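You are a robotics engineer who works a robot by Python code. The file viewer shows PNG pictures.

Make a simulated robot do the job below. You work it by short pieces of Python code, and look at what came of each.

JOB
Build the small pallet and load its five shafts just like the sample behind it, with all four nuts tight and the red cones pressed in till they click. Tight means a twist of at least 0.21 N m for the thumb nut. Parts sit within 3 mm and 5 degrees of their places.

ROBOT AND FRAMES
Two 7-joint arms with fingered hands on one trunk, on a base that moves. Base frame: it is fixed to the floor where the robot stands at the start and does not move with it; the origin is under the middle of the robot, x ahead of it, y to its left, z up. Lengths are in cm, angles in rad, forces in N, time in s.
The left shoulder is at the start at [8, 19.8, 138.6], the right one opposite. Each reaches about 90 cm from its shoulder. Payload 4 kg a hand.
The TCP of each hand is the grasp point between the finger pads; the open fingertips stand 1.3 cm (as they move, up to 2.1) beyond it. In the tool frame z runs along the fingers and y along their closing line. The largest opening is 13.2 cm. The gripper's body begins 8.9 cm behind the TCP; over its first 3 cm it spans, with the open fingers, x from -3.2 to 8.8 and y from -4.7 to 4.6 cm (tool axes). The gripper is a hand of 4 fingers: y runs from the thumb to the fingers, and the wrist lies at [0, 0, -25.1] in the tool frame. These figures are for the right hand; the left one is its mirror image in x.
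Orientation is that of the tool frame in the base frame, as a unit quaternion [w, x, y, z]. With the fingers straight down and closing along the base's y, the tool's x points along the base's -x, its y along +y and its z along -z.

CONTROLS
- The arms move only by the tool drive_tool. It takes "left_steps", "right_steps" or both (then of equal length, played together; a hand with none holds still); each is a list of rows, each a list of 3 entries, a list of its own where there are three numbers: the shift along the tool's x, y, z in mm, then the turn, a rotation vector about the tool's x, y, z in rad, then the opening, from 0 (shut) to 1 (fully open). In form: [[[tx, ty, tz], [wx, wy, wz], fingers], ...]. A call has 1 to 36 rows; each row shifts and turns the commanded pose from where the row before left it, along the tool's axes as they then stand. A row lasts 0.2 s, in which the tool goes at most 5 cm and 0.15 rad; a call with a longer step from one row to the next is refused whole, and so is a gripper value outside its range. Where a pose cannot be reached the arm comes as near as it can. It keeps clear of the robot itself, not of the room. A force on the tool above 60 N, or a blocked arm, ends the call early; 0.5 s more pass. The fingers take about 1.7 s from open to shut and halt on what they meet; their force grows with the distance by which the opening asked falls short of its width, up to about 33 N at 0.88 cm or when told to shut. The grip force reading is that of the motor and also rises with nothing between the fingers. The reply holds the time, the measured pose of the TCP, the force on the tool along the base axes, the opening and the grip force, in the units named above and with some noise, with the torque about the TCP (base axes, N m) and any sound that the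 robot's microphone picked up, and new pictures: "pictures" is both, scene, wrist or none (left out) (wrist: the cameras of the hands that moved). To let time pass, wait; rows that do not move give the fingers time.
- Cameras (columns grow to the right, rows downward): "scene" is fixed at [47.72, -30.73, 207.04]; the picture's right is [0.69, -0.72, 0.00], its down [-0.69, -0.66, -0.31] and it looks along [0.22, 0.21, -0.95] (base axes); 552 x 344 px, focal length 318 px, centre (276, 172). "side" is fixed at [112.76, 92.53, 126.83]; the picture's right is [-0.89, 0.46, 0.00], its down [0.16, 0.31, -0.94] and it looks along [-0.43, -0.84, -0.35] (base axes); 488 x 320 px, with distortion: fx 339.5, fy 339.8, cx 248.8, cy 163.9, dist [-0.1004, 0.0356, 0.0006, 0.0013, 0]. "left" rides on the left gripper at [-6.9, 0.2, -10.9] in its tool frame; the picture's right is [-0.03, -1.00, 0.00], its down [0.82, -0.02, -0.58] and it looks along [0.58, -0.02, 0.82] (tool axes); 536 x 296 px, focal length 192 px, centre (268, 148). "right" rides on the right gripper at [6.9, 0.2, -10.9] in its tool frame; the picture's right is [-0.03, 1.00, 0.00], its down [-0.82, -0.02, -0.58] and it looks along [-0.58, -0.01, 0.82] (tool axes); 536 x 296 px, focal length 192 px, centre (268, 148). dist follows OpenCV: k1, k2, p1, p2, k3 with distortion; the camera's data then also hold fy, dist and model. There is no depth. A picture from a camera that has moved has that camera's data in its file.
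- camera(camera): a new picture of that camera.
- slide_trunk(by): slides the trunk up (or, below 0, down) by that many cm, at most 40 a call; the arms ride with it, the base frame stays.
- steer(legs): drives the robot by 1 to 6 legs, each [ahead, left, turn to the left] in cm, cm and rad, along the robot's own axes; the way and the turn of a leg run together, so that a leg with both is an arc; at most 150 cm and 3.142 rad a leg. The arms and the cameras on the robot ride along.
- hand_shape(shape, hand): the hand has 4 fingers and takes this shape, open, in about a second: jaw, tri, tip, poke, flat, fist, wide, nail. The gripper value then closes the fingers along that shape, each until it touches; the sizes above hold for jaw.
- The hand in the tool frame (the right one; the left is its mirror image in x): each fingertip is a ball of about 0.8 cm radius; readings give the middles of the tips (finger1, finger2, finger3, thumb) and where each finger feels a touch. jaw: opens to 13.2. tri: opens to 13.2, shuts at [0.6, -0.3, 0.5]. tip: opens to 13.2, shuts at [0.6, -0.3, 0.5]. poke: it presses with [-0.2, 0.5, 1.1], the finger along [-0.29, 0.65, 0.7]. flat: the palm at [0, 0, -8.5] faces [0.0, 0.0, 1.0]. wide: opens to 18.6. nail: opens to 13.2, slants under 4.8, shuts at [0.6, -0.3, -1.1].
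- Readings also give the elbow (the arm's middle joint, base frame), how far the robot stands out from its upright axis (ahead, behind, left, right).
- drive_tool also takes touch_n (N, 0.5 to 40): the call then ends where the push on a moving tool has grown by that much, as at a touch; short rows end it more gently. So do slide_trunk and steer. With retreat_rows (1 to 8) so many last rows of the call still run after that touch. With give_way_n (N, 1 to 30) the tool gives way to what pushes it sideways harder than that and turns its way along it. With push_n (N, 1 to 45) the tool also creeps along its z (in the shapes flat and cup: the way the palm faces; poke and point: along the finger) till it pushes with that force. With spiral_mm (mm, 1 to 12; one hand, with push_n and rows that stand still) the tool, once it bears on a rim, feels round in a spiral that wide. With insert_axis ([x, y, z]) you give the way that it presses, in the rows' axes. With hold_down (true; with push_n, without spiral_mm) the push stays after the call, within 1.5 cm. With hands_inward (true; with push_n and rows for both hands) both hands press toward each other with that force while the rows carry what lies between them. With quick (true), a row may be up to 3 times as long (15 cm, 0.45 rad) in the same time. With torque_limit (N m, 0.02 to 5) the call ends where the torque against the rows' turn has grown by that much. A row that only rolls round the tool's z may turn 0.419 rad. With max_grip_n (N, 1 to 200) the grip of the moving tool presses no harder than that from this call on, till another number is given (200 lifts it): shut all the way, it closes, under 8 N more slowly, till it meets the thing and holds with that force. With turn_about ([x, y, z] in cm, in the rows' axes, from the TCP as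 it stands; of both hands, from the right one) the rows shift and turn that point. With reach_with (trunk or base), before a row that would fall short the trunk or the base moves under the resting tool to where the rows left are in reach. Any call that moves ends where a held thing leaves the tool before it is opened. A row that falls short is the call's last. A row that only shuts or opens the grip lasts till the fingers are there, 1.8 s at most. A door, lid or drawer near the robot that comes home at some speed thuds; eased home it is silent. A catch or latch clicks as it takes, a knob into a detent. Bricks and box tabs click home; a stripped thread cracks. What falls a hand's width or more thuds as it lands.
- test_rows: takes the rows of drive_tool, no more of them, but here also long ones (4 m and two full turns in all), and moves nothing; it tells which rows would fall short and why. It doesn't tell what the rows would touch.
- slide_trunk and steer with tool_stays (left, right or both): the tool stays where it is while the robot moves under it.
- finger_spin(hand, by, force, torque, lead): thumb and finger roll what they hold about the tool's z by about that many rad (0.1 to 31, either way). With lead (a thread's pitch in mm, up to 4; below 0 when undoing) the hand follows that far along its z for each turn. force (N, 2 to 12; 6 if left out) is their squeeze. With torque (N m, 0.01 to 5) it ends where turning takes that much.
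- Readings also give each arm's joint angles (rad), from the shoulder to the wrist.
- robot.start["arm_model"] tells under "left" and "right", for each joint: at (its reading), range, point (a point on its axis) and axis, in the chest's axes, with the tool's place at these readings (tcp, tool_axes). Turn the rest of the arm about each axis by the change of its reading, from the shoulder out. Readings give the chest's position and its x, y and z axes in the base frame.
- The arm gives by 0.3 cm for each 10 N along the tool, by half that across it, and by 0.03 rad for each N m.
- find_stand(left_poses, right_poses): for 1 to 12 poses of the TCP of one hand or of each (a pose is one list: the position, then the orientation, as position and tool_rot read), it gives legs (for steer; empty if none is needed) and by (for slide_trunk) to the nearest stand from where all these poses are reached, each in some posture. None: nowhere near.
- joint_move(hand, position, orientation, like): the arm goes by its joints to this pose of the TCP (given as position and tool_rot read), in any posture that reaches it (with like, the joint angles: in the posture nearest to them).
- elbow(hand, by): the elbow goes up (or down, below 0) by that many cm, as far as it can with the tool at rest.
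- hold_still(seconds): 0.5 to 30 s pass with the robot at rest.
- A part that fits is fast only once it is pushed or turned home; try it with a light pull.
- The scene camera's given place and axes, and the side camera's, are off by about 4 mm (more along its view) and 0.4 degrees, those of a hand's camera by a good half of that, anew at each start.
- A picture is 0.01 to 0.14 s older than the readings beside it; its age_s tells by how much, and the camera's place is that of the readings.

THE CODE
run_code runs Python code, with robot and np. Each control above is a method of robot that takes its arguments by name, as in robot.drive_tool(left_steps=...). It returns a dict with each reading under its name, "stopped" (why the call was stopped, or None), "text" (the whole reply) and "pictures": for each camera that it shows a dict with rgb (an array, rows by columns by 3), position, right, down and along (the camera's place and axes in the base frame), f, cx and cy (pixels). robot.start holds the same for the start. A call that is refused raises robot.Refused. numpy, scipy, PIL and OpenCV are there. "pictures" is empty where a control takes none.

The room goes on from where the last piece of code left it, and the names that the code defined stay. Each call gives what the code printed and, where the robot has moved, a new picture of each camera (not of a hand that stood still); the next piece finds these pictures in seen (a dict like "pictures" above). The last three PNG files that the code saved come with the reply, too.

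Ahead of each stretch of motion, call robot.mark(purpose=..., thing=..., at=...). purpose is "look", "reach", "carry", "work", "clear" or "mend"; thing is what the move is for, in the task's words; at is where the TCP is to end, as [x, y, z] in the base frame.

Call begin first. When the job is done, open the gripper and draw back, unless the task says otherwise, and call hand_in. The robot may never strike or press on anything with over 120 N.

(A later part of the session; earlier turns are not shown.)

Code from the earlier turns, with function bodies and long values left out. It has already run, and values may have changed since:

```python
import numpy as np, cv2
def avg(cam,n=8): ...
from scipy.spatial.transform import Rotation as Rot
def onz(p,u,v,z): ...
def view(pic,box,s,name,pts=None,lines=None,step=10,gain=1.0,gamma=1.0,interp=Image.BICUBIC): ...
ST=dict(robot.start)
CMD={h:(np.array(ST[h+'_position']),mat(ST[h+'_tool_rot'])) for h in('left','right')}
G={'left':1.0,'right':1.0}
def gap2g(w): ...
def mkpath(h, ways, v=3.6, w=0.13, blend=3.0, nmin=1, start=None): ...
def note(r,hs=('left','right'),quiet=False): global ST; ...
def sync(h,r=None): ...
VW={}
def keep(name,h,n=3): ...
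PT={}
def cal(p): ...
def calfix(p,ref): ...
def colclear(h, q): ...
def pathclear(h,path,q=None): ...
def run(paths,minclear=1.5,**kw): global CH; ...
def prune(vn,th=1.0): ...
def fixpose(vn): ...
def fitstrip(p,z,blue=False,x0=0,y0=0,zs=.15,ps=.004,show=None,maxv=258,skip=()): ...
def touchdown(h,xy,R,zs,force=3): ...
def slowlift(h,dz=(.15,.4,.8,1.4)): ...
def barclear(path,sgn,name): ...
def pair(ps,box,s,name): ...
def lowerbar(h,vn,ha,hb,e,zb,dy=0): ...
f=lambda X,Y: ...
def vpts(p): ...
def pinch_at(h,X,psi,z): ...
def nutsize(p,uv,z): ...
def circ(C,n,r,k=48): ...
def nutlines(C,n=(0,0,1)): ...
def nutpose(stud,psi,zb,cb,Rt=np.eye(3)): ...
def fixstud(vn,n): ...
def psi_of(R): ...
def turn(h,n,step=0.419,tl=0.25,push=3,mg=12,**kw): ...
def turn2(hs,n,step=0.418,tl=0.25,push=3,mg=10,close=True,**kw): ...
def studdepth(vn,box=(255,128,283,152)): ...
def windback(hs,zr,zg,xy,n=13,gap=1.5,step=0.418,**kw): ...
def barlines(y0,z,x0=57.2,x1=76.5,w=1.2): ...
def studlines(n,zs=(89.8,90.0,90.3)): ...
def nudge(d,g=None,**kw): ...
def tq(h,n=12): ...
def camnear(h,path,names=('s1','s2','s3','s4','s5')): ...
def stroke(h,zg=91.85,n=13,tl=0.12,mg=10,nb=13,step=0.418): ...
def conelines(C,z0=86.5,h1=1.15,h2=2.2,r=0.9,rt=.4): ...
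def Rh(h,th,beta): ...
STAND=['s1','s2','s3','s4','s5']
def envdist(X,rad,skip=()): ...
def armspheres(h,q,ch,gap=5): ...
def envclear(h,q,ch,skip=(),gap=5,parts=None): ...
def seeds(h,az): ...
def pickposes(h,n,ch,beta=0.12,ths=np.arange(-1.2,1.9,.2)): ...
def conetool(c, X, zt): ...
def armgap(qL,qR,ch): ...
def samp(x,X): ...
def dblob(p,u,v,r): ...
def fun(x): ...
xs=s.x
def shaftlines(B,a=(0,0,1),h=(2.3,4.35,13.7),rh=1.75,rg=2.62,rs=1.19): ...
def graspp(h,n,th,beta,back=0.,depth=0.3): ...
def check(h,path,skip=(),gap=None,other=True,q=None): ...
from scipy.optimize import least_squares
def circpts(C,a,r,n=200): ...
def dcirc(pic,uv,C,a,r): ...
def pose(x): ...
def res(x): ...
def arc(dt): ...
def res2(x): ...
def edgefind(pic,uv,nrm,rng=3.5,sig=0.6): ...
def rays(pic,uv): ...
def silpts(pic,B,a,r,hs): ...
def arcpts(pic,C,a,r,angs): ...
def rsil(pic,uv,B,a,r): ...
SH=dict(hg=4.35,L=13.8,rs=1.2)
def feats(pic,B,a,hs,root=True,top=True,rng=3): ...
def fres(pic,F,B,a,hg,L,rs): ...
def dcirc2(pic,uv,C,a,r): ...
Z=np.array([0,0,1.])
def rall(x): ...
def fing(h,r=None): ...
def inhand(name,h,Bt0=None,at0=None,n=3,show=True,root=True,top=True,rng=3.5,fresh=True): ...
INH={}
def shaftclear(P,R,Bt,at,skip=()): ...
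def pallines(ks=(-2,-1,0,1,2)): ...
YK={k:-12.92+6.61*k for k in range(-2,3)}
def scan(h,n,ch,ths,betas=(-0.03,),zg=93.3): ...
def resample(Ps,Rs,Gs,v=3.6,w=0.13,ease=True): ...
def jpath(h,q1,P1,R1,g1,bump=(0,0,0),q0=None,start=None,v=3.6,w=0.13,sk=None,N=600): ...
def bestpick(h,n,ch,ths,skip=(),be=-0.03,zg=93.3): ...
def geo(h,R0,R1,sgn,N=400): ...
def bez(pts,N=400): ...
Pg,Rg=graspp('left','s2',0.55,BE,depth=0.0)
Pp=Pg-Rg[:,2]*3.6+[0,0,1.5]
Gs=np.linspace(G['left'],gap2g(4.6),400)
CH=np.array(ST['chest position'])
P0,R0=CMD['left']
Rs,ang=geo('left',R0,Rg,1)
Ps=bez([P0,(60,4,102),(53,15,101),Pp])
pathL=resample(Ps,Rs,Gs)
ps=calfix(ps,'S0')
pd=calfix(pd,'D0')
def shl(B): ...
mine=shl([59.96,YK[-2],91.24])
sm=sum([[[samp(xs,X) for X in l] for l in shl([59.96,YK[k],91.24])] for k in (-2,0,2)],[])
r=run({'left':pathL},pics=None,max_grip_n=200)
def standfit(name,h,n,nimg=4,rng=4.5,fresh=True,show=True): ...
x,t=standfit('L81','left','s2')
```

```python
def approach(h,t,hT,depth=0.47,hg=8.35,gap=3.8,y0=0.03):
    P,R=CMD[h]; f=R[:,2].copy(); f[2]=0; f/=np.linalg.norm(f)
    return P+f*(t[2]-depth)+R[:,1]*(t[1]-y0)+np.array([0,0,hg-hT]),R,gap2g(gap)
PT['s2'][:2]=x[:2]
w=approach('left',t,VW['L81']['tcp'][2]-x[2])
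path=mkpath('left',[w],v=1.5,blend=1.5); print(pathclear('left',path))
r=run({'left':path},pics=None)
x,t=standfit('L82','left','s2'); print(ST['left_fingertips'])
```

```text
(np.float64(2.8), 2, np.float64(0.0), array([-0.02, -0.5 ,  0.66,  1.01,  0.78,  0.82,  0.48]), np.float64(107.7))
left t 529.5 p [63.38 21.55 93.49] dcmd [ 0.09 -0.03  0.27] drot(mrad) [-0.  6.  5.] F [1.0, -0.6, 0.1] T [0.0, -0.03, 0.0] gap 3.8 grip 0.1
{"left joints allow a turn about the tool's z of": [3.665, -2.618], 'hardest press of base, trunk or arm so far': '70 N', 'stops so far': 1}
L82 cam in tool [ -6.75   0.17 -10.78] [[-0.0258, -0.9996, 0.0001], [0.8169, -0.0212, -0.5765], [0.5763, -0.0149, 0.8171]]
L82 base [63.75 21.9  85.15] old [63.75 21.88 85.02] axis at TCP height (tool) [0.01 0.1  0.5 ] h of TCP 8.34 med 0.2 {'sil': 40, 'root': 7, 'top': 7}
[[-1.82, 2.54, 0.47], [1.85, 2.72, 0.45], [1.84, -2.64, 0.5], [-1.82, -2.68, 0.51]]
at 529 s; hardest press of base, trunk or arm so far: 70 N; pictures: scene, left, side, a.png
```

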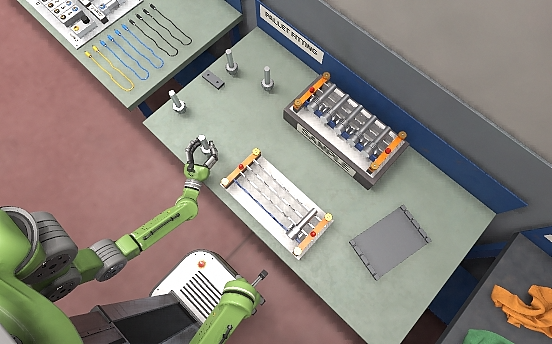

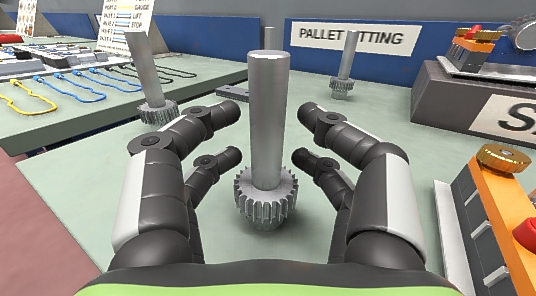

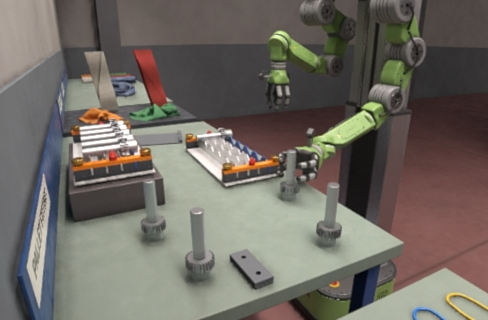

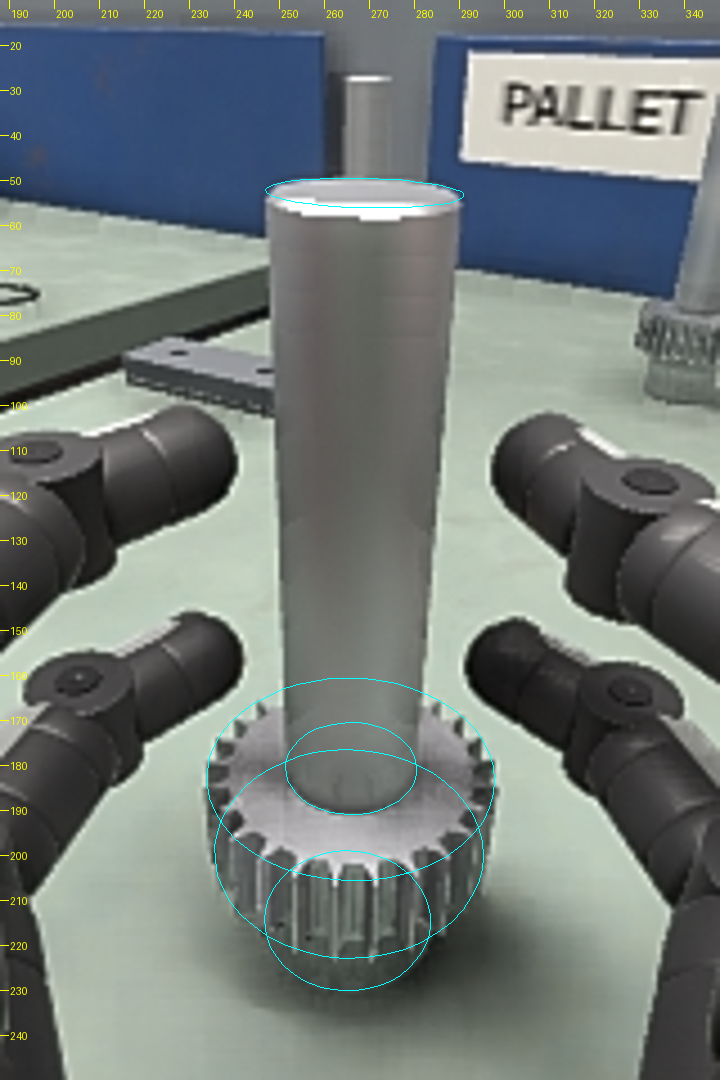

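```python
P,R=CMD['left']; P2=P+R[:,1]*0.05
r=run({'left':[(P2,R,gap2g(3.1)),(P2,R,0.0)]},check=False,pics=None,max_grip_n=12)
fing('left',r); x,t=standfit('L83','left','s2',show=False)
```

```text
left t 531.2 p [63.38 21.69 93.5 ] dcmd [0.12 0.07 0.28] drot(mrad) [-1.  6.  3.] F [1.8, 0.0, 0.7] T [-0.04, 0.0, 0.0] gap 1.95 grip 12.5
{'left_touch': [[-1.78, 1.33, 0.37], [1.83, 1.22, 0.3], [1.81, -1.11, 0.4], [-1.87, -1.16, 0.4]], "left joints allow a turn about the tool's z of": [3.665, -2.618], 'hardest press of base, trunk or arm so far': '70 N', 'stops so far': 1}
 tips [[1.85, 0.51], [1.76, 0.47], [-1.58, 0.51], [-1.6, 0.46]] touch [[1.33, 0.37], [1.22, 0.3], [-1.11, 0.4], [-1.16, 0.4]] F [1.8, 0.0, 0.7] T [-0.04, 0.0, 0.0] grip 12.5 gap 1.95
L83 cam in tool [ -6.85  -0.12 -10.8 ] [[-0.0241, -0.9996, 0.0021], [0.8173, -0.021, -0.5757], [0.5756, -0.0122, 0.8176]]
L83 base [63.66 22.01 85.16] old [63.75 21.88 85.02] axis at TCP height (tool) [0.01 0.13 0.4 ] h of TCP 8.34 med 0.22 {'sil': 40, 'root': 7, 'top': 7}
at 531 s; hardest press of base, trunk or arm so far: 70 N; pictures: scene, left, side
```

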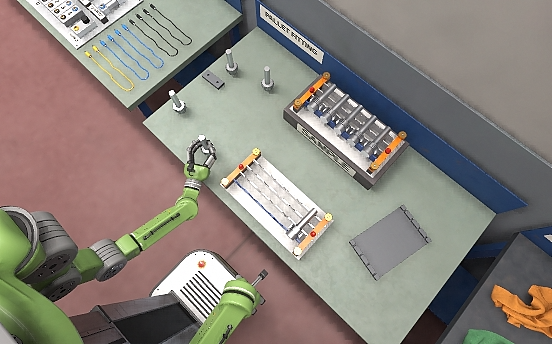

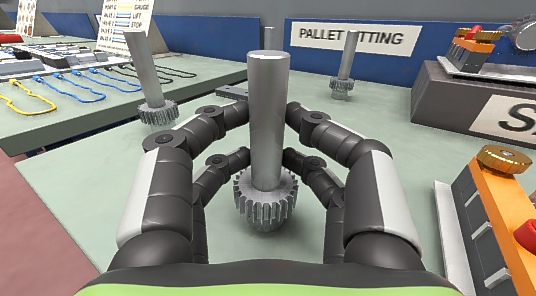

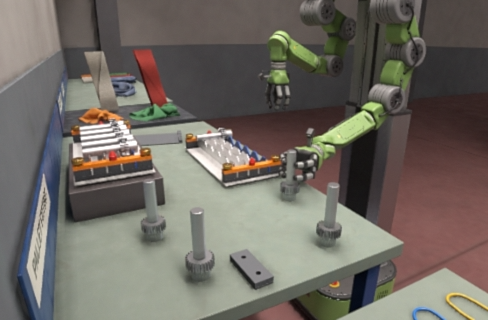

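```python
robot.mark(purpose='carry',thing='shaft',at=[68.3,float(YK[-1]),91.5])
STAND.remove('s2')
P,R=CMD['left']
r=run({'left':[(P+[0,0,d],R,0.0) for d in (0,.15,.4,.7,.9)]},check=False,pics=None,max_grip_n=24)
fing('left',r); inhand('L84','left',(8.34,0.1,0.15),(-1,0,0.03))
INH['left']=(np.array([8.36,0.1,0.3]),np.array([-1,0,0.005]))
P,R=CMD['left']
ways=[(np.array([68.5,20.5,95.6]),Rh('left',0.55,0.8),0.0),(np.array([70,14,97.3]),Rh('left',0.3,np.pi/2),0.0),(np.array([68.6,3,97.4]),Rh('left',0.05,np.pi/2),0.0),(np.array([68.3,YK[-1],95.8]),Rh('left',0,np.pi/2),0.0)]
path=mkpath('left',ways,v=3,w=0.11)
o=check('left',path,gap=2.4); print([shaftclear(p,Rp,*INH['left']) for p,Rp,g in path])
```

```text
left t 532.6 p [63.37 21.69 94.3 ] dcmd [0.11 0.07 0.18] drot(mrad) [-0.  6.  5.] F [0.1, 0.5, -8.9] T [0.02, 0.0, -0.01] gap 1.91 grip 24.1
{'left_touch': [[-1.77, 1.37, 0.32], [1.8, 1.24, 0.3], [1.79, -1.03, 0.28], [-1.86, -1.11, 0.35]], "left joints allow a turn about the tool's z of": [3.665, -2.618], 'hardest press of base, trunk or arm so far': '70 N', 'stops so far': 1}
 tips [[1.68, 0.49], [1.71, 0.4], [-1.44, 0.41], [-1.46, 0.43]] touch [[1.37, 0.32], [1.24, 0.3], [-1.03, 0.28], [-1.11, 0.35]] F [0.1, 0.5, -8.9] T [0.02, 0.0, -0.01] grip 24.1 gap 1.91
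L84 cam in tool [ -6.78   0.12 -10.87] [[-0.0263, -0.9997, 0.0021], [0.8167, -0.0226, -0.5767], [0.5765, -0.0135, 0.8169]]
L84 hub [ 8.37  0.13 -0.05] axis [-1.    0.    0.05] near [0.14 0.29] far [0.16 0.48] rms 0.14 world [63.42 21.9  85.93] [0.02 0.01 1.  ]
0 [63.5 21.6 94.2] [-0.03 -0.55  0.73  1.04  0.88  0.77  0.39] e0.000 col 2.6 env 3.5 pallet hand arms 26.7
1 [64.1 21.5 94.3] [-0.03 -0.62  0.85  1.04  1.11  0.7   0.22] e0.000 col 2.2 env 3.9 pallet hand arms 26.2
2 [64.8 21.3 94.5] [-0.02 -0.69  1.02  0.99  1.39  0.65 -0.02] e0.000 col 2.1 env 4.7 pallet hand arms 25.8
3 [65.4 21.2 94.7] [-0.01 -0.76  1.21  0.9   1.65  0.64 -0.25] e0.000 col 2.0 env 5.7 pallet hand arms 25.9
4 [66.1 21.  94.9] [-0.   -0.8   1.38  0.79  1.89  0.66 -0.49] e0.000 col 1.8 env 6.7 pallet finger arms 26.6
5 [66.8 20.9 95.1] [ 0.02 -0.8   1.53  0.66  2.09  0.72 -0.7 ] e0.000 col 1.5 env 7.0 pallet finger arms 27.4
6 [67.5 20.7 95.3] [ 0.03 -0.76  1.64  0.55  2.26  0.8  -0.89] e0.000 col 1.2 env 7.3 pallet finger arms 28.3
7 [68.2 20.5 95.5] [ 0.05 -0.67  1.65  0.5   2.39  0.93 -1.09] e0.000 col 0.9 env 7.7 pallet finger arms 28.6
8 [68.6 20.  95.7] [ 0.07 -0.58  1.66  0.46  2.47  1.07 -1.25] e0.000 col 1.6 env 7.9 pallet finger arms 28.6
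9 [68.8 19.1 96. ] [ 0.07 -0.49  1.66  0.4   2.52  1.2  -1.4 ] e0.000 col 2.9 env 7.6 pallet finger arms 28.5
10 [69.  18.2 96.2] [ 0.08 -0.38  1.65  0.31  2.55  1.33 -1.52] e0.000 col 4.7 env 7.1 pallet finger arms 28.0
11 [69.2 17.4 96.4] [ 0.09 -0.25  1.62  0.22  2.56  1.45 -1.62] e0.000 col 6.8 env 6.8 pallet finger arms 27.8
12 [69.4 16.5 96.6] [ 0.09 -0.1   1.56  0.12  2.56  1.57 -1.72] e0.000 col 9.3 env 6.5 pallet finger arms 27.6
13 [69.6 15.6 96.9] [ 0.09  0.06  1.48  0.04  2.56  1.68 -1.81] e0.000 col 11.9 env 6.3 pallet finger arms 27.6
14 [69.8 14.7 97.1] [ 0.09  0.22  1.33  0.03  2.54  1.82 -1.91] e0.000 col 14.5 env 6.0 pallet finger arms 27.8
15 [69.9 13.2 97.3] [ 0.08  0.32  1.23  0.03  2.52  1.91 -1.98] e0.000 col 16.1 env 5.3 coneL finger arms 27.7
16 [69.6 10.6 97.3] [ 0.03  0.31  1.24  0.03  2.52  1.93 -2.  ] e0.000 col 15.7 env 4.0 coneL finger arms 26.6
17 [69.2  7.6 97.4] [-0.03  0.29  1.26  0.03  2.51  1.93 -2.02] e0.000 col 15.1 env 3.8 coneL finger arms 25.4
18 [68.8  4.6 97.4] [-0.09  0.28  1.28  0.03  2.51  1.94 -2.03] e0.000 col 14.7 env 3.8 coneL finger arms 24.1
19 [68.6  1.7 97.3] [-0.14  0.28  1.27  0.04  2.51  1.93 -2.01] e0.000 col 14.5 env 3.8 coneL finger arms 22.9
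20 [68.5 -1.3 97.1] [-0.2   0.31  1.23  0.04  2.52  1.93 -1.96] e0.000 col 14.7 env 4.8 pallet finger arms 21.6
21 [68.5 -4.2 96.9] [-0.25  0.35  1.18  0.05  2.52  1.92 -1.9 ] e0.000 col 15.1 env 4.6 pallet finger arms 20.3
22 [68.5 -7.2 96.7] [-0.31  0.4   1.11  0.06  2.53  1.91 -1.85] e0.000 col 15.5 env 4.4 pallet finger arms 18.9
23 [ 68.4 -10.2  96.5] [-0.36  0.46  1.03  0.06  2.54  1.89 -1.8 ] e0.000 col 16.1 env 4.2 pallet finger arms 17.5
24 [ 68.4 -13.1  96.3] [-0.41  0.53  0.94  0.07  2.55  1.87 -1.74] e0.000 col 16.9 env 4.0 pallet finger arms 16.0
25 [ 68.3 -16.1  96. ] [-0.46  0.62  0.82  0.07  2.56  1.84 -1.69] e0.000 col 17.7 env 3.7 pallet finger arms 14.4
26 [ 68.3 -18.6  95.9] [-0.5   0.71  0.7   0.08  2.57  1.81 -1.64] e0.000 col 18.5 env 3.0 g-2 finger arms 13.1
27 [ 68.3 -19.5  95.8] [-0.51  0.75  0.66  0.08  2.58  1.8  -1.62] e0.000 col 18.9 env 2.4 g-2 finger arms 12.6
every row is in reach
[(-0.2, 'table', 1), (-0.0, 'table', 1), (0.3, 'table', 1), (0.6, 'table', 1), (1.1, 'table', 1), (1.6, 'table', 1), (2.2, 'table', 1), (2.9, 'table', 1), (3.7, 'table', 1), (4.5, 'table', 1), (5.4, 'table', 1), (5.0, 'pallet', 1), (4.6, 'pallet', 1), (4.6, 'pallet', 1), (4.6, 'pallet', 3.3), (4.2, 'pallet', 3.3), (2.9, 'coneL', 3.3), (2.3, 'coneL', 3.3), (2.4, 'coneL', 3.3), (3.2, 'pallet', 3.3), (3.0, 'pallet', 3.3), (2.8, 'pallet', 3.3), (2.6, 'pallet', 3.3), (2.3, 'pallet', 3.3), (2.1, 'pallet', 3.3), (1.9, 'pallet', 3.3), (1.7, 'pallet', 3.3), (1.5, 'g-2', 3.3)]
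at 533 s; hardest press of base, trunk or arm so far: 70 N; pictures: scene, left, side, a.png
```

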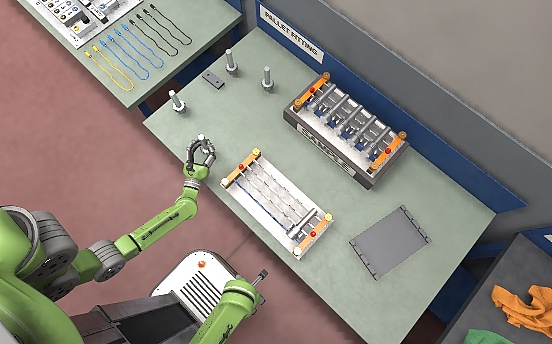

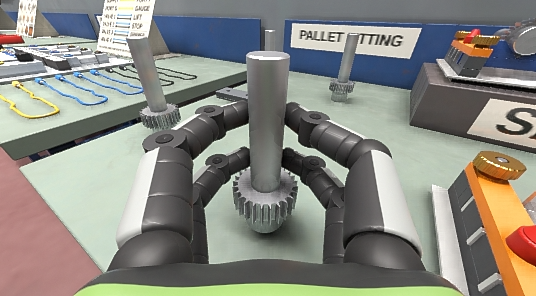

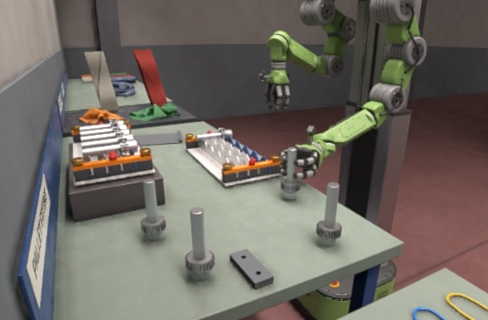

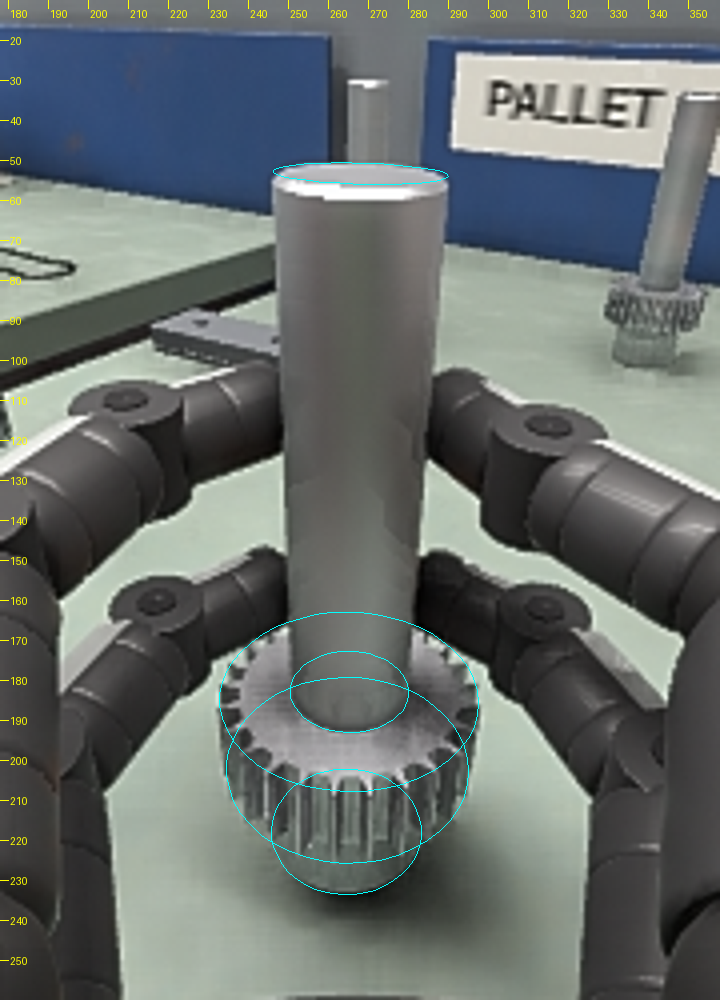

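```python
ways=[(np.array([73.5,21,96.0]),Rh('left',0.65,0.42),0.0),(np.array([75,16,97.2]),Rh('left',0.5,1.15),0.0),(np.array([71,7,97.5]),Rh('left',0.15,np.pi/2),0.0),(np.array([68.5,-5,97.2]),Rh('left',0.0,np.pi/2),0.0),(np.array([68.3,YK[-1],96.0]),Rh('left',0,np.pi/2),0.0)]
path=mkpath('left',ways,v=3,w=0.11)
o=check('left',path,gap=2.4); print([shaftclear(p,Rp,*INH['left']) for p,Rp,g in path])
```

```text
0 [64.  21.6 94.2] [-0.03 -0.53  0.72  1.03  0.89  0.78  0.38] e0.000 col 2.8 env 3.3 pallet hand arms 26.7
1 [66.  21.5 94.6] [-0.04 -0.54  0.84  0.98  1.13  0.74  0.18] e0.000 col 2.8 env 3.7 pallet hand arms 26.0
2 [68.4 21.3 95.1] [-0.05 -0.53  0.99  0.88  1.4   0.74 -0.07] e0.000 col 3.0 env 4.7 pallet hand arms 25.7
3 [70.8 21.2 95.5] [-0.06 -0.48  1.11  0.76  1.63  0.78 -0.29] e0.000 col 3.4 env 5.9 pallet hand arms 25.5
4 [72.9 20.9 95.9] [-0.05 -0.41  1.21  0.63  1.82  0.83 -0.48] e0.000 col 4.1 env 6.8 coneL hand arms 25.8
5 [73.7 20.4 96.2] [-0.04 -0.39  1.3   0.54  1.99  0.88 -0.66] e0.000 col 4.5 env 7.1 pallet finger arms 26.3
6 [73.9 19.6 96.3] [-0.03 -0.37  1.39  0.47  2.14  0.94 -0.84] e0.000 col 4.7 env 7.1 pallet finger arms 27.0
7 [74.1 18.9 96.5] [-0.02 -0.32  1.45  0.39  2.27  1.02 -1.  ] e0.000 col 5.3 env 7.2 pallet finger arms 27.3
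8 [74.3 18.2 96.7] [-0.   -0.25  1.48  0.32  2.37  1.11 -1.14] e0.000 col 6.4 env 7.3 pallet finger arms 27.0
9 [74.6 17.5 96.9] [ 0.01 -0.16  1.48  0.24  2.44  1.21 -1.27] e0.000 col 7.9 env 7.0 pallet finger arms 26.7
10 [74.8 16.7 97. ] [ 0.03 -0.05  1.45  0.16  2.5   1.31 -1.38] e0.000 col 9.8 env 6.8 pallet finger arms 26.6
11 [74.8 15.8 97.2] [ 0.04  0.07  1.41  0.09  2.54  1.41 -1.48] e0.000 col 11.8 env 6.5 barL finger arms 26.7
12 [74.2 14.2 97.3] [ 0.03  0.14  1.39  0.03  2.56  1.5  -1.58] e0.000 col 12.9 env 5.5 pallet finger arms 26.5
13 [73.4 12.4 97.3] [ 0.01  0.19  1.35  0.03  2.56  1.6  -1.69] e0.000 col 13.8 env 4.7 barL finger arms 26.2
14 [72.6 10.7 97.4] [-0.    0.25  1.29  0.03  2.55  1.71 -1.8 ] e0.000 col 14.7 env 4.2 barL finger arms 25.9
15 [71.8  8.8 97.4] [-0.02  0.33  1.22  0.03  2.54  1.82 -1.9 ] e0.000 col 15.7 env 4.3 barL finger arms 25.6
16 [71.1  6.9 97.5] [-0.04  0.38  1.16  0.03  2.53  1.9  -1.98] e0.000 col 16.5 env 4.1 coneL finger arms 25.1
17 [70.4  4.2 97.4] [-0.09  0.38  1.16  0.03  2.52  1.92 -1.99] e0.000 col 16.2 env 3.9 coneL finger arms 24.0
18 [69.8  1.4 97.4] [-0.14  0.36  1.18  0.04  2.52  1.92 -1.97] e0.000 col 15.7 env 4.0 coneL finger arms 22.7
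19 [69.2 -1.5 97.3] [-0.2   0.35  1.18  0.04  2.52  1.93 -1.95] e0.000 col 15.4 env 5.0 pallet finger arms 21.5
20 [68.7 -4.5 97.2] [-0.26  0.36  1.17  0.05  2.52  1.92 -1.93] e0.000 col 15.3 env 4.9 pallet finger arms 20.2
21 [68.5 -7.4 97. ] [-0.31  0.4   1.12  0.05  2.52  1.91 -1.88] e0.000 col 15.6 env 4.7 pallet finger arms 18.9
22 [ 68.4 -10.3  96.8] [-0.36  0.46  1.04  0.06  2.53  1.9  -1.82] e0.000 col 16.2 env 4.5 pallet finger arms 17.5
23 [ 68.4 -13.2  96.5] [-0.41  0.53  0.94  0.07  2.54  1.88 -1.76] e0.000 col 16.9 env 4.2 pallet finger arms 16.0
24 [ 68.3 -16.2  96.3] [-0.46  0.62  0.83  0.07  2.56  1.85 -1.7 ] e0.000 col 17.7 env 4.0 pallet finger arms 14.4
25 [ 68.3 -18.7  96.1] [-0.5   0.71  0.71  0.08  2.57  1.82 -1.65] e0.000 col 18.5 env 3.1 g-2 finger arms 13.1
26 [ 68.3 -19.5  96. ] [-0.51  0.75  0.66  0.09  2.58  1.81 -1.63] e0.000 col 18.8 env 2.5 g-2 finger arms 12.6
every row is in reach
[(-0.1, 'table', 1), (0.3, 'table', 1), (0.8, 'table', 1), (1.4, 'table', 1), (2.0, 'table', 1), (2.6, 'table', 1), (3.2, 'table', 1), (3.8, 'table', 1), (4.5, 'table', 1), (4.6, 'pallet', 1), (4.0, 'pallet', 1), (3.4, 'pallet', 1), (2.8, 'pallet', 1), (2.4, 'coneL', 1), (1.9, 'coneL', 3.3), (1.7, 'coneL', 3.3), (2.0, 'coneL', 3.3), (2.1, 'coneL', 3.3), (3.2, 'pallet', 3.3), (3.2, 'pallet', 3.3), (3.1, 'pallet', 3.3), (2.9, 'pallet', 3.3), (2.6, 'pallet', 3.3), (2.4, 'pallet', 3.3), (2.2, 'pallet', 3.3), (2.0, 'pallet', 3.3), (1.6, 'g-2', 3.3)]
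at 533 s; hardest press of base, trunk or arm so far: 70 N; pictures: scene, side
```

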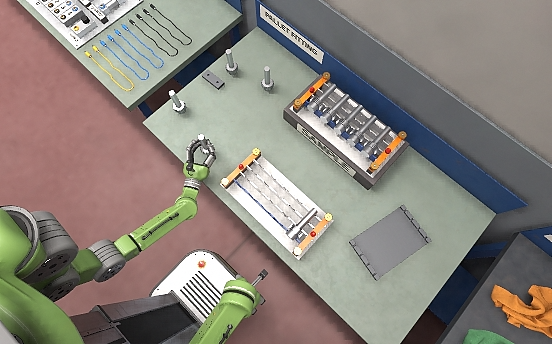

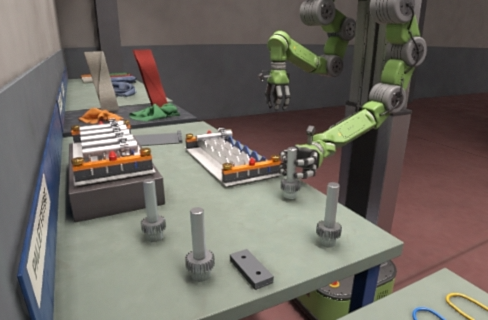

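```python
ways=[(np.array([73.5,21,96.0]),Rh('left',0.65,0.42),0.0),(np.array([75,18,97.2]),Rh('left',0.5,1.1),0.0),(np.array([73,12.5,98.0]),Rh('left',0.25,np.pi/2),0.0),(np.array([69,1,98.0]),Rh('left',0.0,np.pi/2),0.0),(np.array([68.25,YK[-1],95.8]),Rh('left',0,np.pi/2),0.0)]
path=mkpath('left',ways,v=3,w=0.11); print(len(path),pathclear('left',path),min(shaftclear(p,Rp,*INH['left']) for p,Rp,g in path[4:]))
r=run({'left':path},pics=None,max_grip_n=29)
fing('left',r)
def overview(name,h,k,target=False,ks=(-2,-1,0,1,2),n=4):
    p=keep(name,h,n); pc=cal(p); Bt,at=INH[h]
    B,a=([59.96,YK[k],91.24],(1,0,0)) if target else (p['tcp']+p['R']@Bt,p['R']@at)
    view(pc,(98,10,438,270),4,'a.png',lines=shaftlines(B,a,h=(2.3,SH['hg'],SH['L']),rs=SH['rs'])+pallines(ks),gamma=0.9)
    print('hub',(p['tcp']+p['R']@Bt).round(2),'axis',(p['R']@at).round(3)); return pc
pc=overview('L85','left',-1)
```

```text
28 (np.float64(2.8), 0, np.float64(0.0002), array([-0.51,  0.74,  0.66,  0.1 ,  2.58,  1.81, -1.63]), np.float64(108.2)) (1.5, 'g-2', 3.3)
left t 539.6 p [ 68.42 -19.4   95.79] dcmd [ 0.17  0.13 -0.01] drot(mrad) [8. 2. 4.] F [-0.4, 0.7, -8.7] T [0.0, -0.29, 0.0] gap 2.0 grip 28.8
{'left_touch': [[-1.84, 1.28, 0.32], [1.79, 1.29, 0.32], [1.8, -1.13, 0.33], [-1.77, -1.01, 0.31]], "left joints allow a turn about the tool's z of": [1.396, -4.712], 'hardest press of base, trunk or arm so far': '70 N', 'stops so far': 1}
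 tips [[1.73, 0.4], [1.71, 0.4], [-1.44, 0.41], [-1.54, 0.37]] touch [[1.28, 0.32], [1.29, 0.32], [-1.13, 0.33], [-1.01, 0.31]] F [-0.4, 0.7, -8.7] T [0.0, -0.29, 0.0] grip 28.8 gap 2.0
L85 cam in tool [ -7.02   0.36 -10.93] [[-0.0236, -0.9997, -0.0026], [0.8156, -0.0177, -0.5783], [0.578, -0.0158, 0.8158]]
hub [ 60.06 -19.33  95.51] axis [ 1.    0.   -0.01]
at 540 s; hardest press of base, trunk or arm so far: 70 N; pictures: scene, left, side, a.png
```

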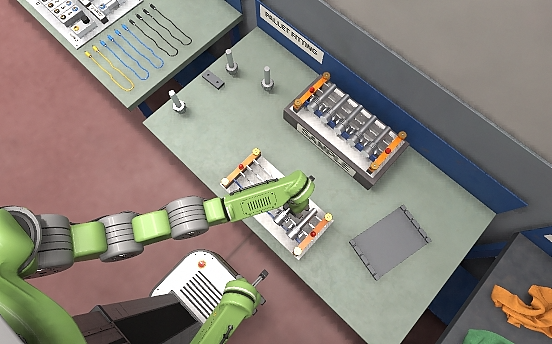

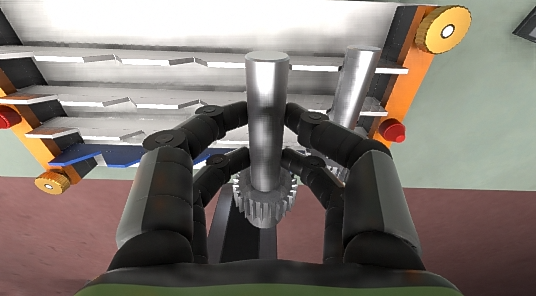

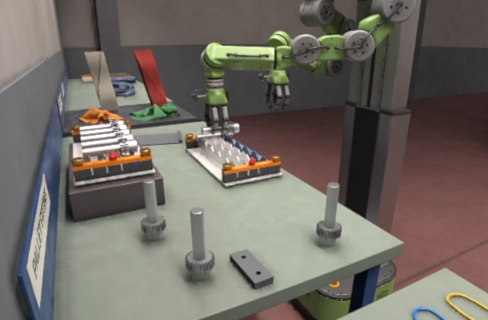

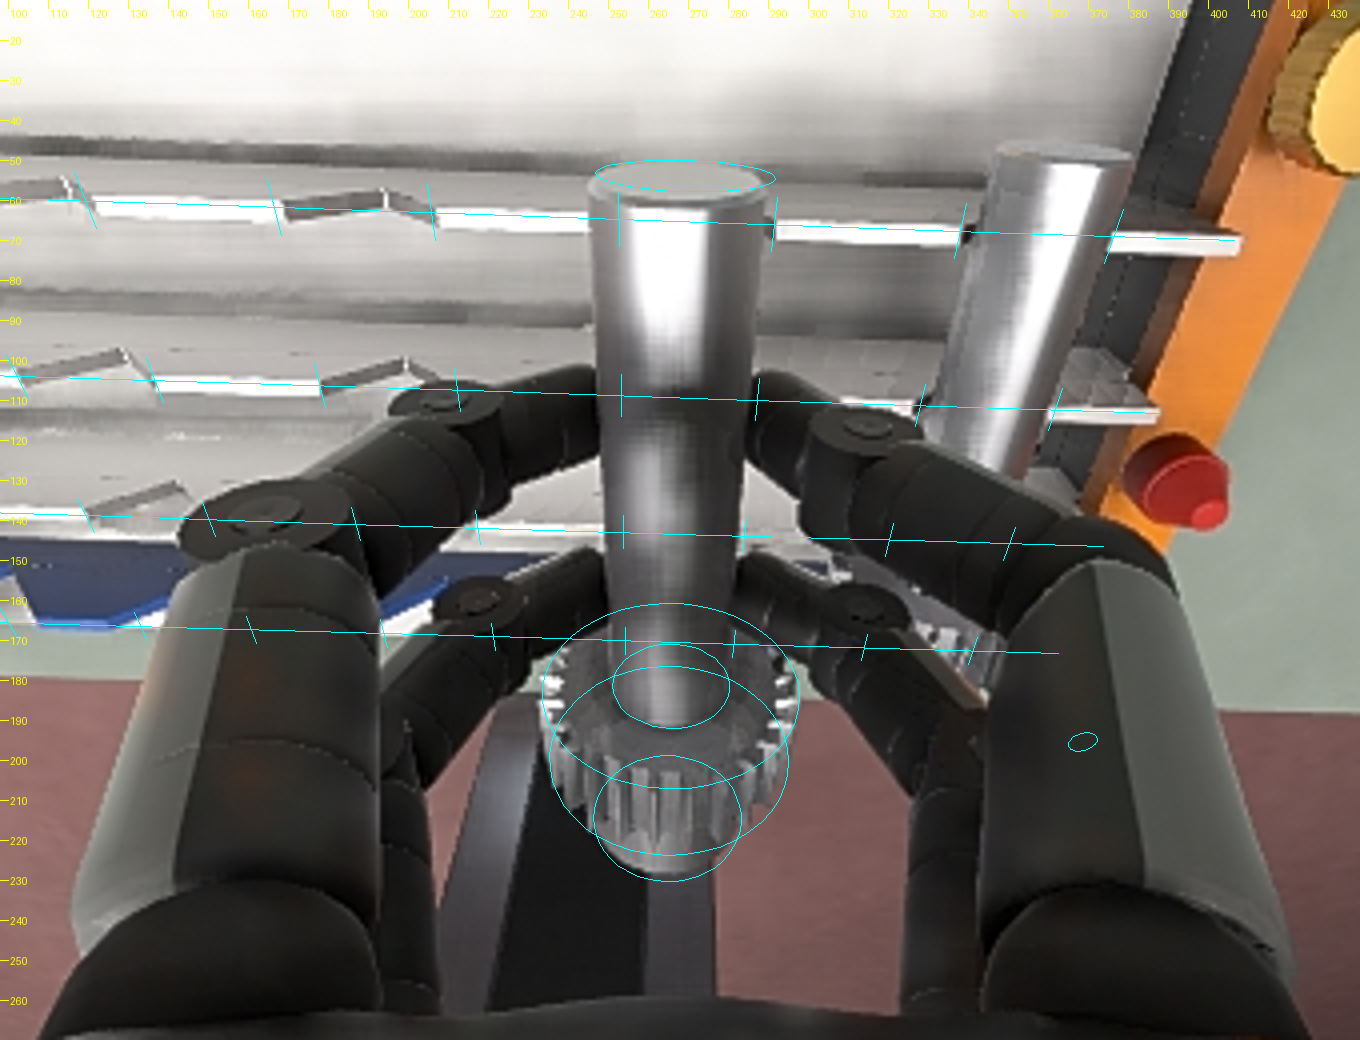

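```python
view(pc,(235,35,395,85),9,'a.png')
print('neighbour',onz(pc,367,50,92.44))
for z in (96.7,96.8): print('held',onz(pc,266.5,61.5,z))
print('strips',onz(pc,225,64.5,91),onz(pc,315,68,91),onz(pc,155,106.5,91),onz(pc,375,113,91),'nut',onz(pc,447,30.5,91.6),onz(pc,51,185.5,91.6),PT['tBR'],PT['tFL'])
```

```text
neighbour [ 73.83 -25.81  92.44]
held [ 73.75 -19.14  96.7 ]
held [ 73.77 -19.14  96.8 ]
strips [ 72.29 -15.89  91.  ] [ 72.26 -22.86  91.  ] [68.61 -9.38 91.  ] [ 68.67 -28.82  91.  ] nut [ 75.06 -31.15  91.6 ] [58.75  5.2  91.6 ] [ 75.12 -31.45  91.54] [58.61  5.7  91.54]
at 540 s; hardest press of base, trunk or arm so far: 70 N; pictures: a.png
```

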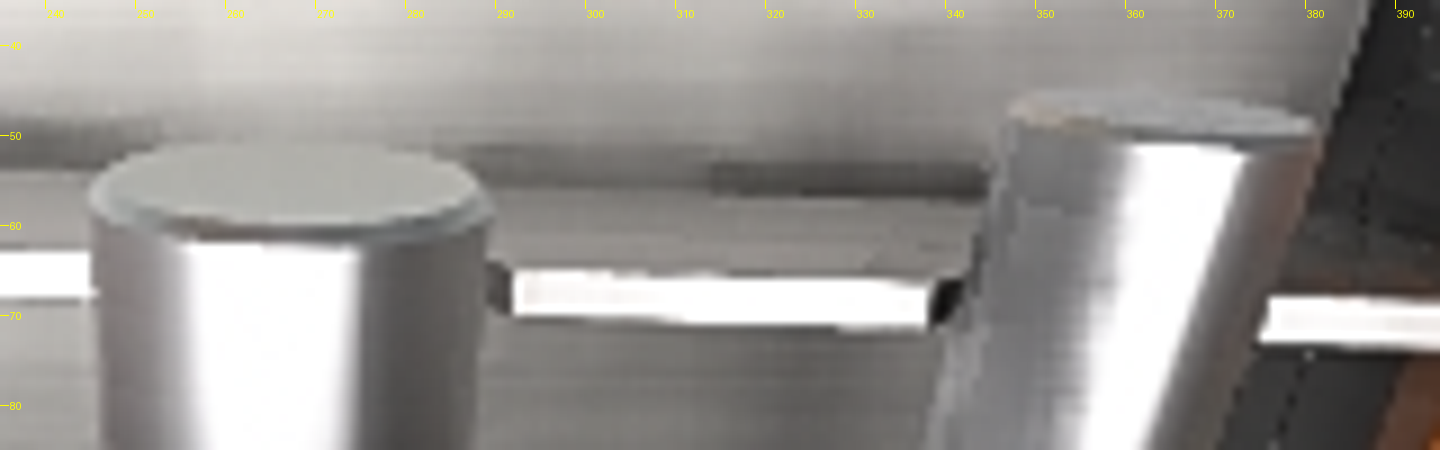

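```python
def lower(h,xy,R1,z0,zs,force=5):
    P,R=CMD[h]; rv=Rot.from_matrix(R.T@R1).as_rotvec(); path=[]
    for i,z in enumerate(zs):
        t=min(1,(i+1)/4); path.append((np.r_[P[:2]+(np.array(xy)-P[:2])*t,z],R@Rot.from_rotvec(rv*t).as_matrix(),G[h]))
    r=run({h:path},touch_n=force,pics=None)
    if r['stopped']: CMD[h]=(np.r_[xy,r[h+'_position'][2]+(P[2]-z0)],R1)
    return r
P,R=CMD['left']; xy=P[:2]+np.array([-0.08,-0.3])
r=lower('left',xy,Rh('left',0,np.pi/2+0.025),ST['left_position'][2],[95.5,95.0,94.5,94.0,93.5,93.0,92.6,92.25,92.0,91.8,91.65,91.5,91.38,91.26,91.14,91.02,90.9])
fing('left',r); pc=overview('L86','left',-1,target=True,ks=(-1,0))
```

```text
left t 543.4 p [ 68.24 -19.67  91.61] dcmd [0.07 0.16 0.71] drot(mrad) [-0.  9. -2.] F [0.3, 2.0, -6.1] T [-0.04, -0.09, -0.15] gap 1.86 grip 28.6
STOPPED stopped in row 16 (left hand): the force on the tool changed by as much as was asked; the commanded pose now lies on the row's line, as far along as the tool got
{'left_touch': [[-1.76, 1.2, 0.35], [1.74, 1.29, 0.25], [1.85, -1.03, 0.29], [-1.93, -1.02, 0.32]], "left joints allow a turn about the tool's z of": [1.396, -4.712], 'hardest press of base, trunk or arm so far': '70 N', 'stops so far': 1, 'stopped in row 16 (left hand)': "the force on the tool changed by as much as was asked; the commanded pose now lies on the row's line, as far along as the tool got"}
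 tips [[1.46, 0.28], [1.65, 0.33], [-1.28, 0.41], [-1.27, 0.32]] touch [[1.2, 0.35], [1.29, 0.25], [-1.03, 0.29], [-1.02, 0.32]] F [0.3, 2.0, -6.1] T [-0.04, -0.09, -0.15] grip 28.6 gap 1.86
L86 cam in tool [ -6.87   0.2  -10.93] [[-0.025, -0.9997, 0.0006], [0.8158, -0.0207, -0.578], [0.5779, -0.0141, 0.816]]
hub [ 59.87 -19.55  91.59] axis [ 1.   -0.   -0.04]
at 543 s; hardest press of base, trunk or arm so far: 70 N; pictures: scene, left, side, a.png
```

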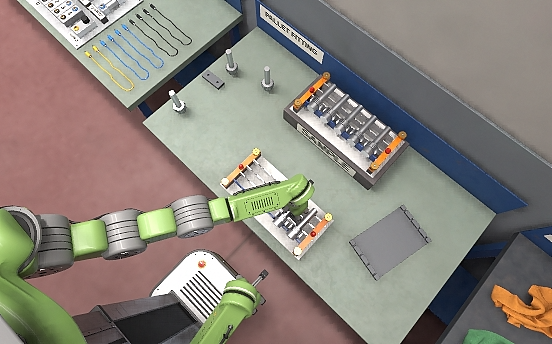

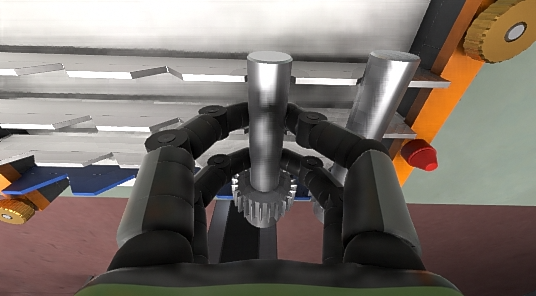

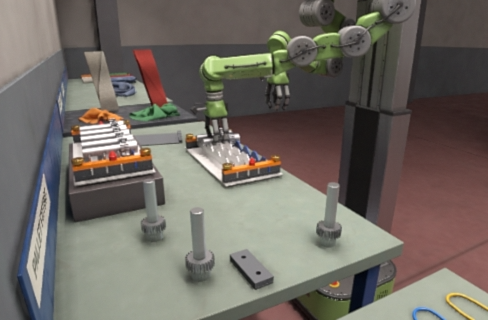

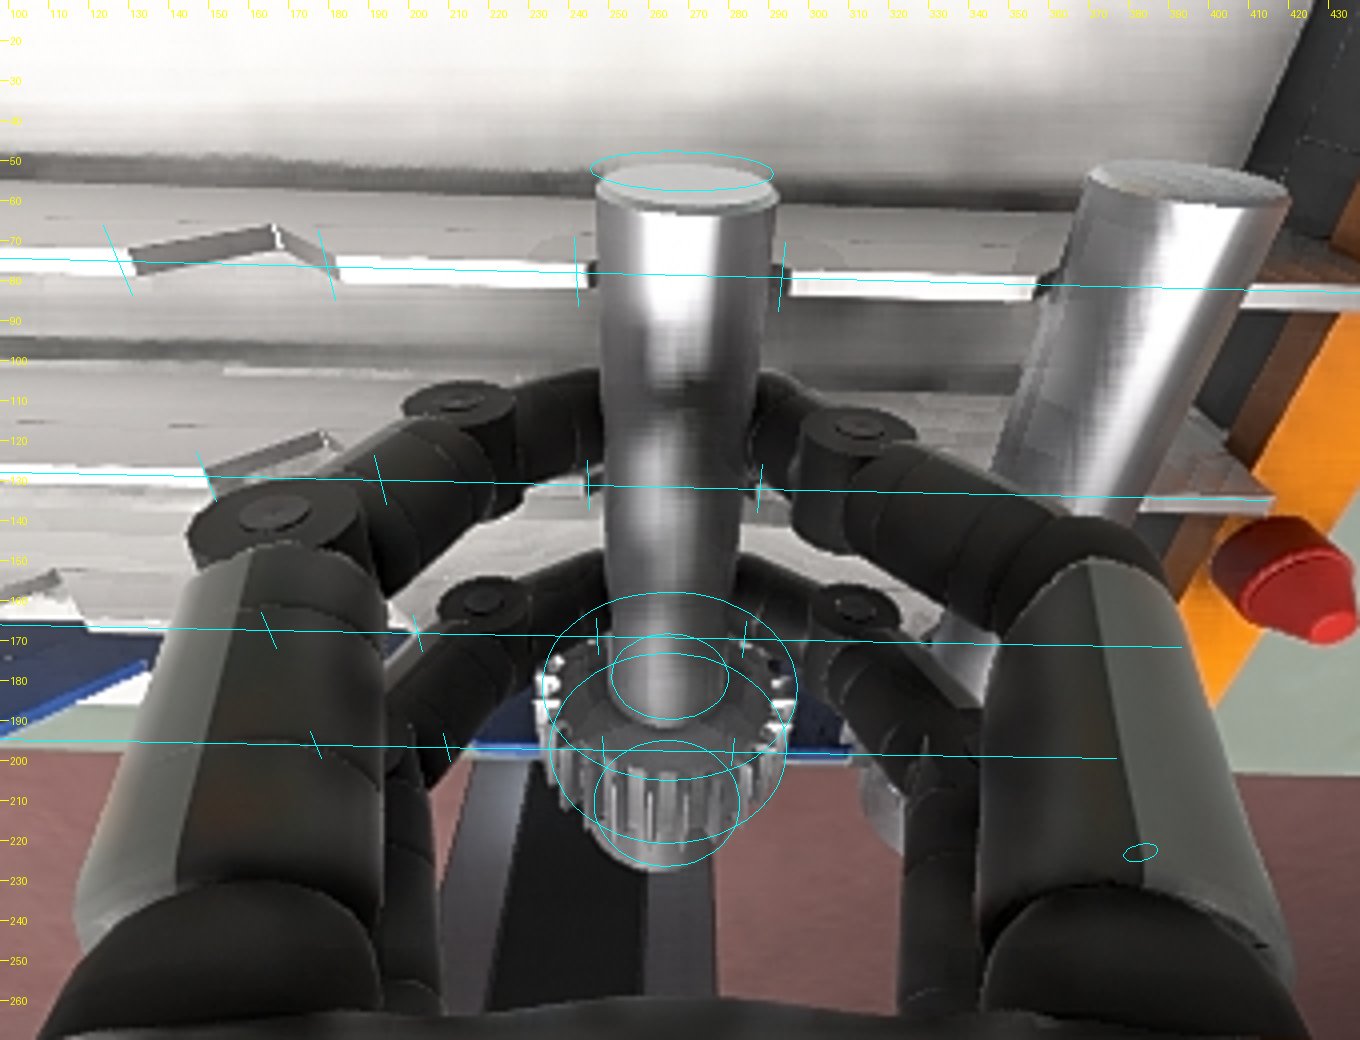

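```python
def endx(pc,k,u,v): return onz(pc,u,v,91.24+1.205)[0]+0.1
P,R=CMD['left']; P2=P+np.array([0.15,0.08,0.0]); P3=P2+[0,0,-0.15]
r=run({'left':[(P2,R,0.0),(P2,R,0.0),(P3,R,0.0),(P3,R,0.0),(P3,R,0.0)]},check=False,pics=None)
fing('left',r); pc=overview('L87','left',-1,target=True,ks=(-1,0))
```

```text
left t 544.4 p [ 68.25 -19.64  91.55] dcmd [-0.07  0.11  0.08] drot(mrad) [ 4. 11. -2.] F [-1.7, 2.4, -3.4] T [0.02, -0.03, -0.18] gap 1.86 grip 28.6
{'left_mean force': [-1.43, 2.22, -4.09], 'left_touch': [[-1.82, 1.22, 0.35], [1.84, 1.29, 0.32], [1.77, -0.99, 0.31], [-1.8, -1.05, 0.22]], 'right_mean force': [-0.01, 0.18, -0.01], "left joints allow a turn about the tool's z of": [1.396, -4.712], 'hardest press of base, trunk or arm so far': '70 N', 'stops so far': 1}
 tips [[1.46, 0.28], [1.65, 0.33], [-1.24, 0.35], [-1.27, 0.32]] touch [[1.22, 0.35], [1.29, 0.32], [-0.99, 0.31], [-1.05, 0.22]] F [-1.43, 2.22, -4.09] T [0.02, -0.03, -0.18] grip 28.6 gap 1.86
L87 cam in tool [ -7.03   0.39 -10.95] [[-0.0262, -0.9996, -0.0028], [0.8152, -0.0197, -0.5787], [0.5785, -0.0175, 0.8155]]
hub [ 59.88 -19.52  91.55] axis [ 1.   -0.   -0.04]
at 544 s; hardest press of base, trunk or arm so far: 70 N; pictures: scene, side, a.png
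```

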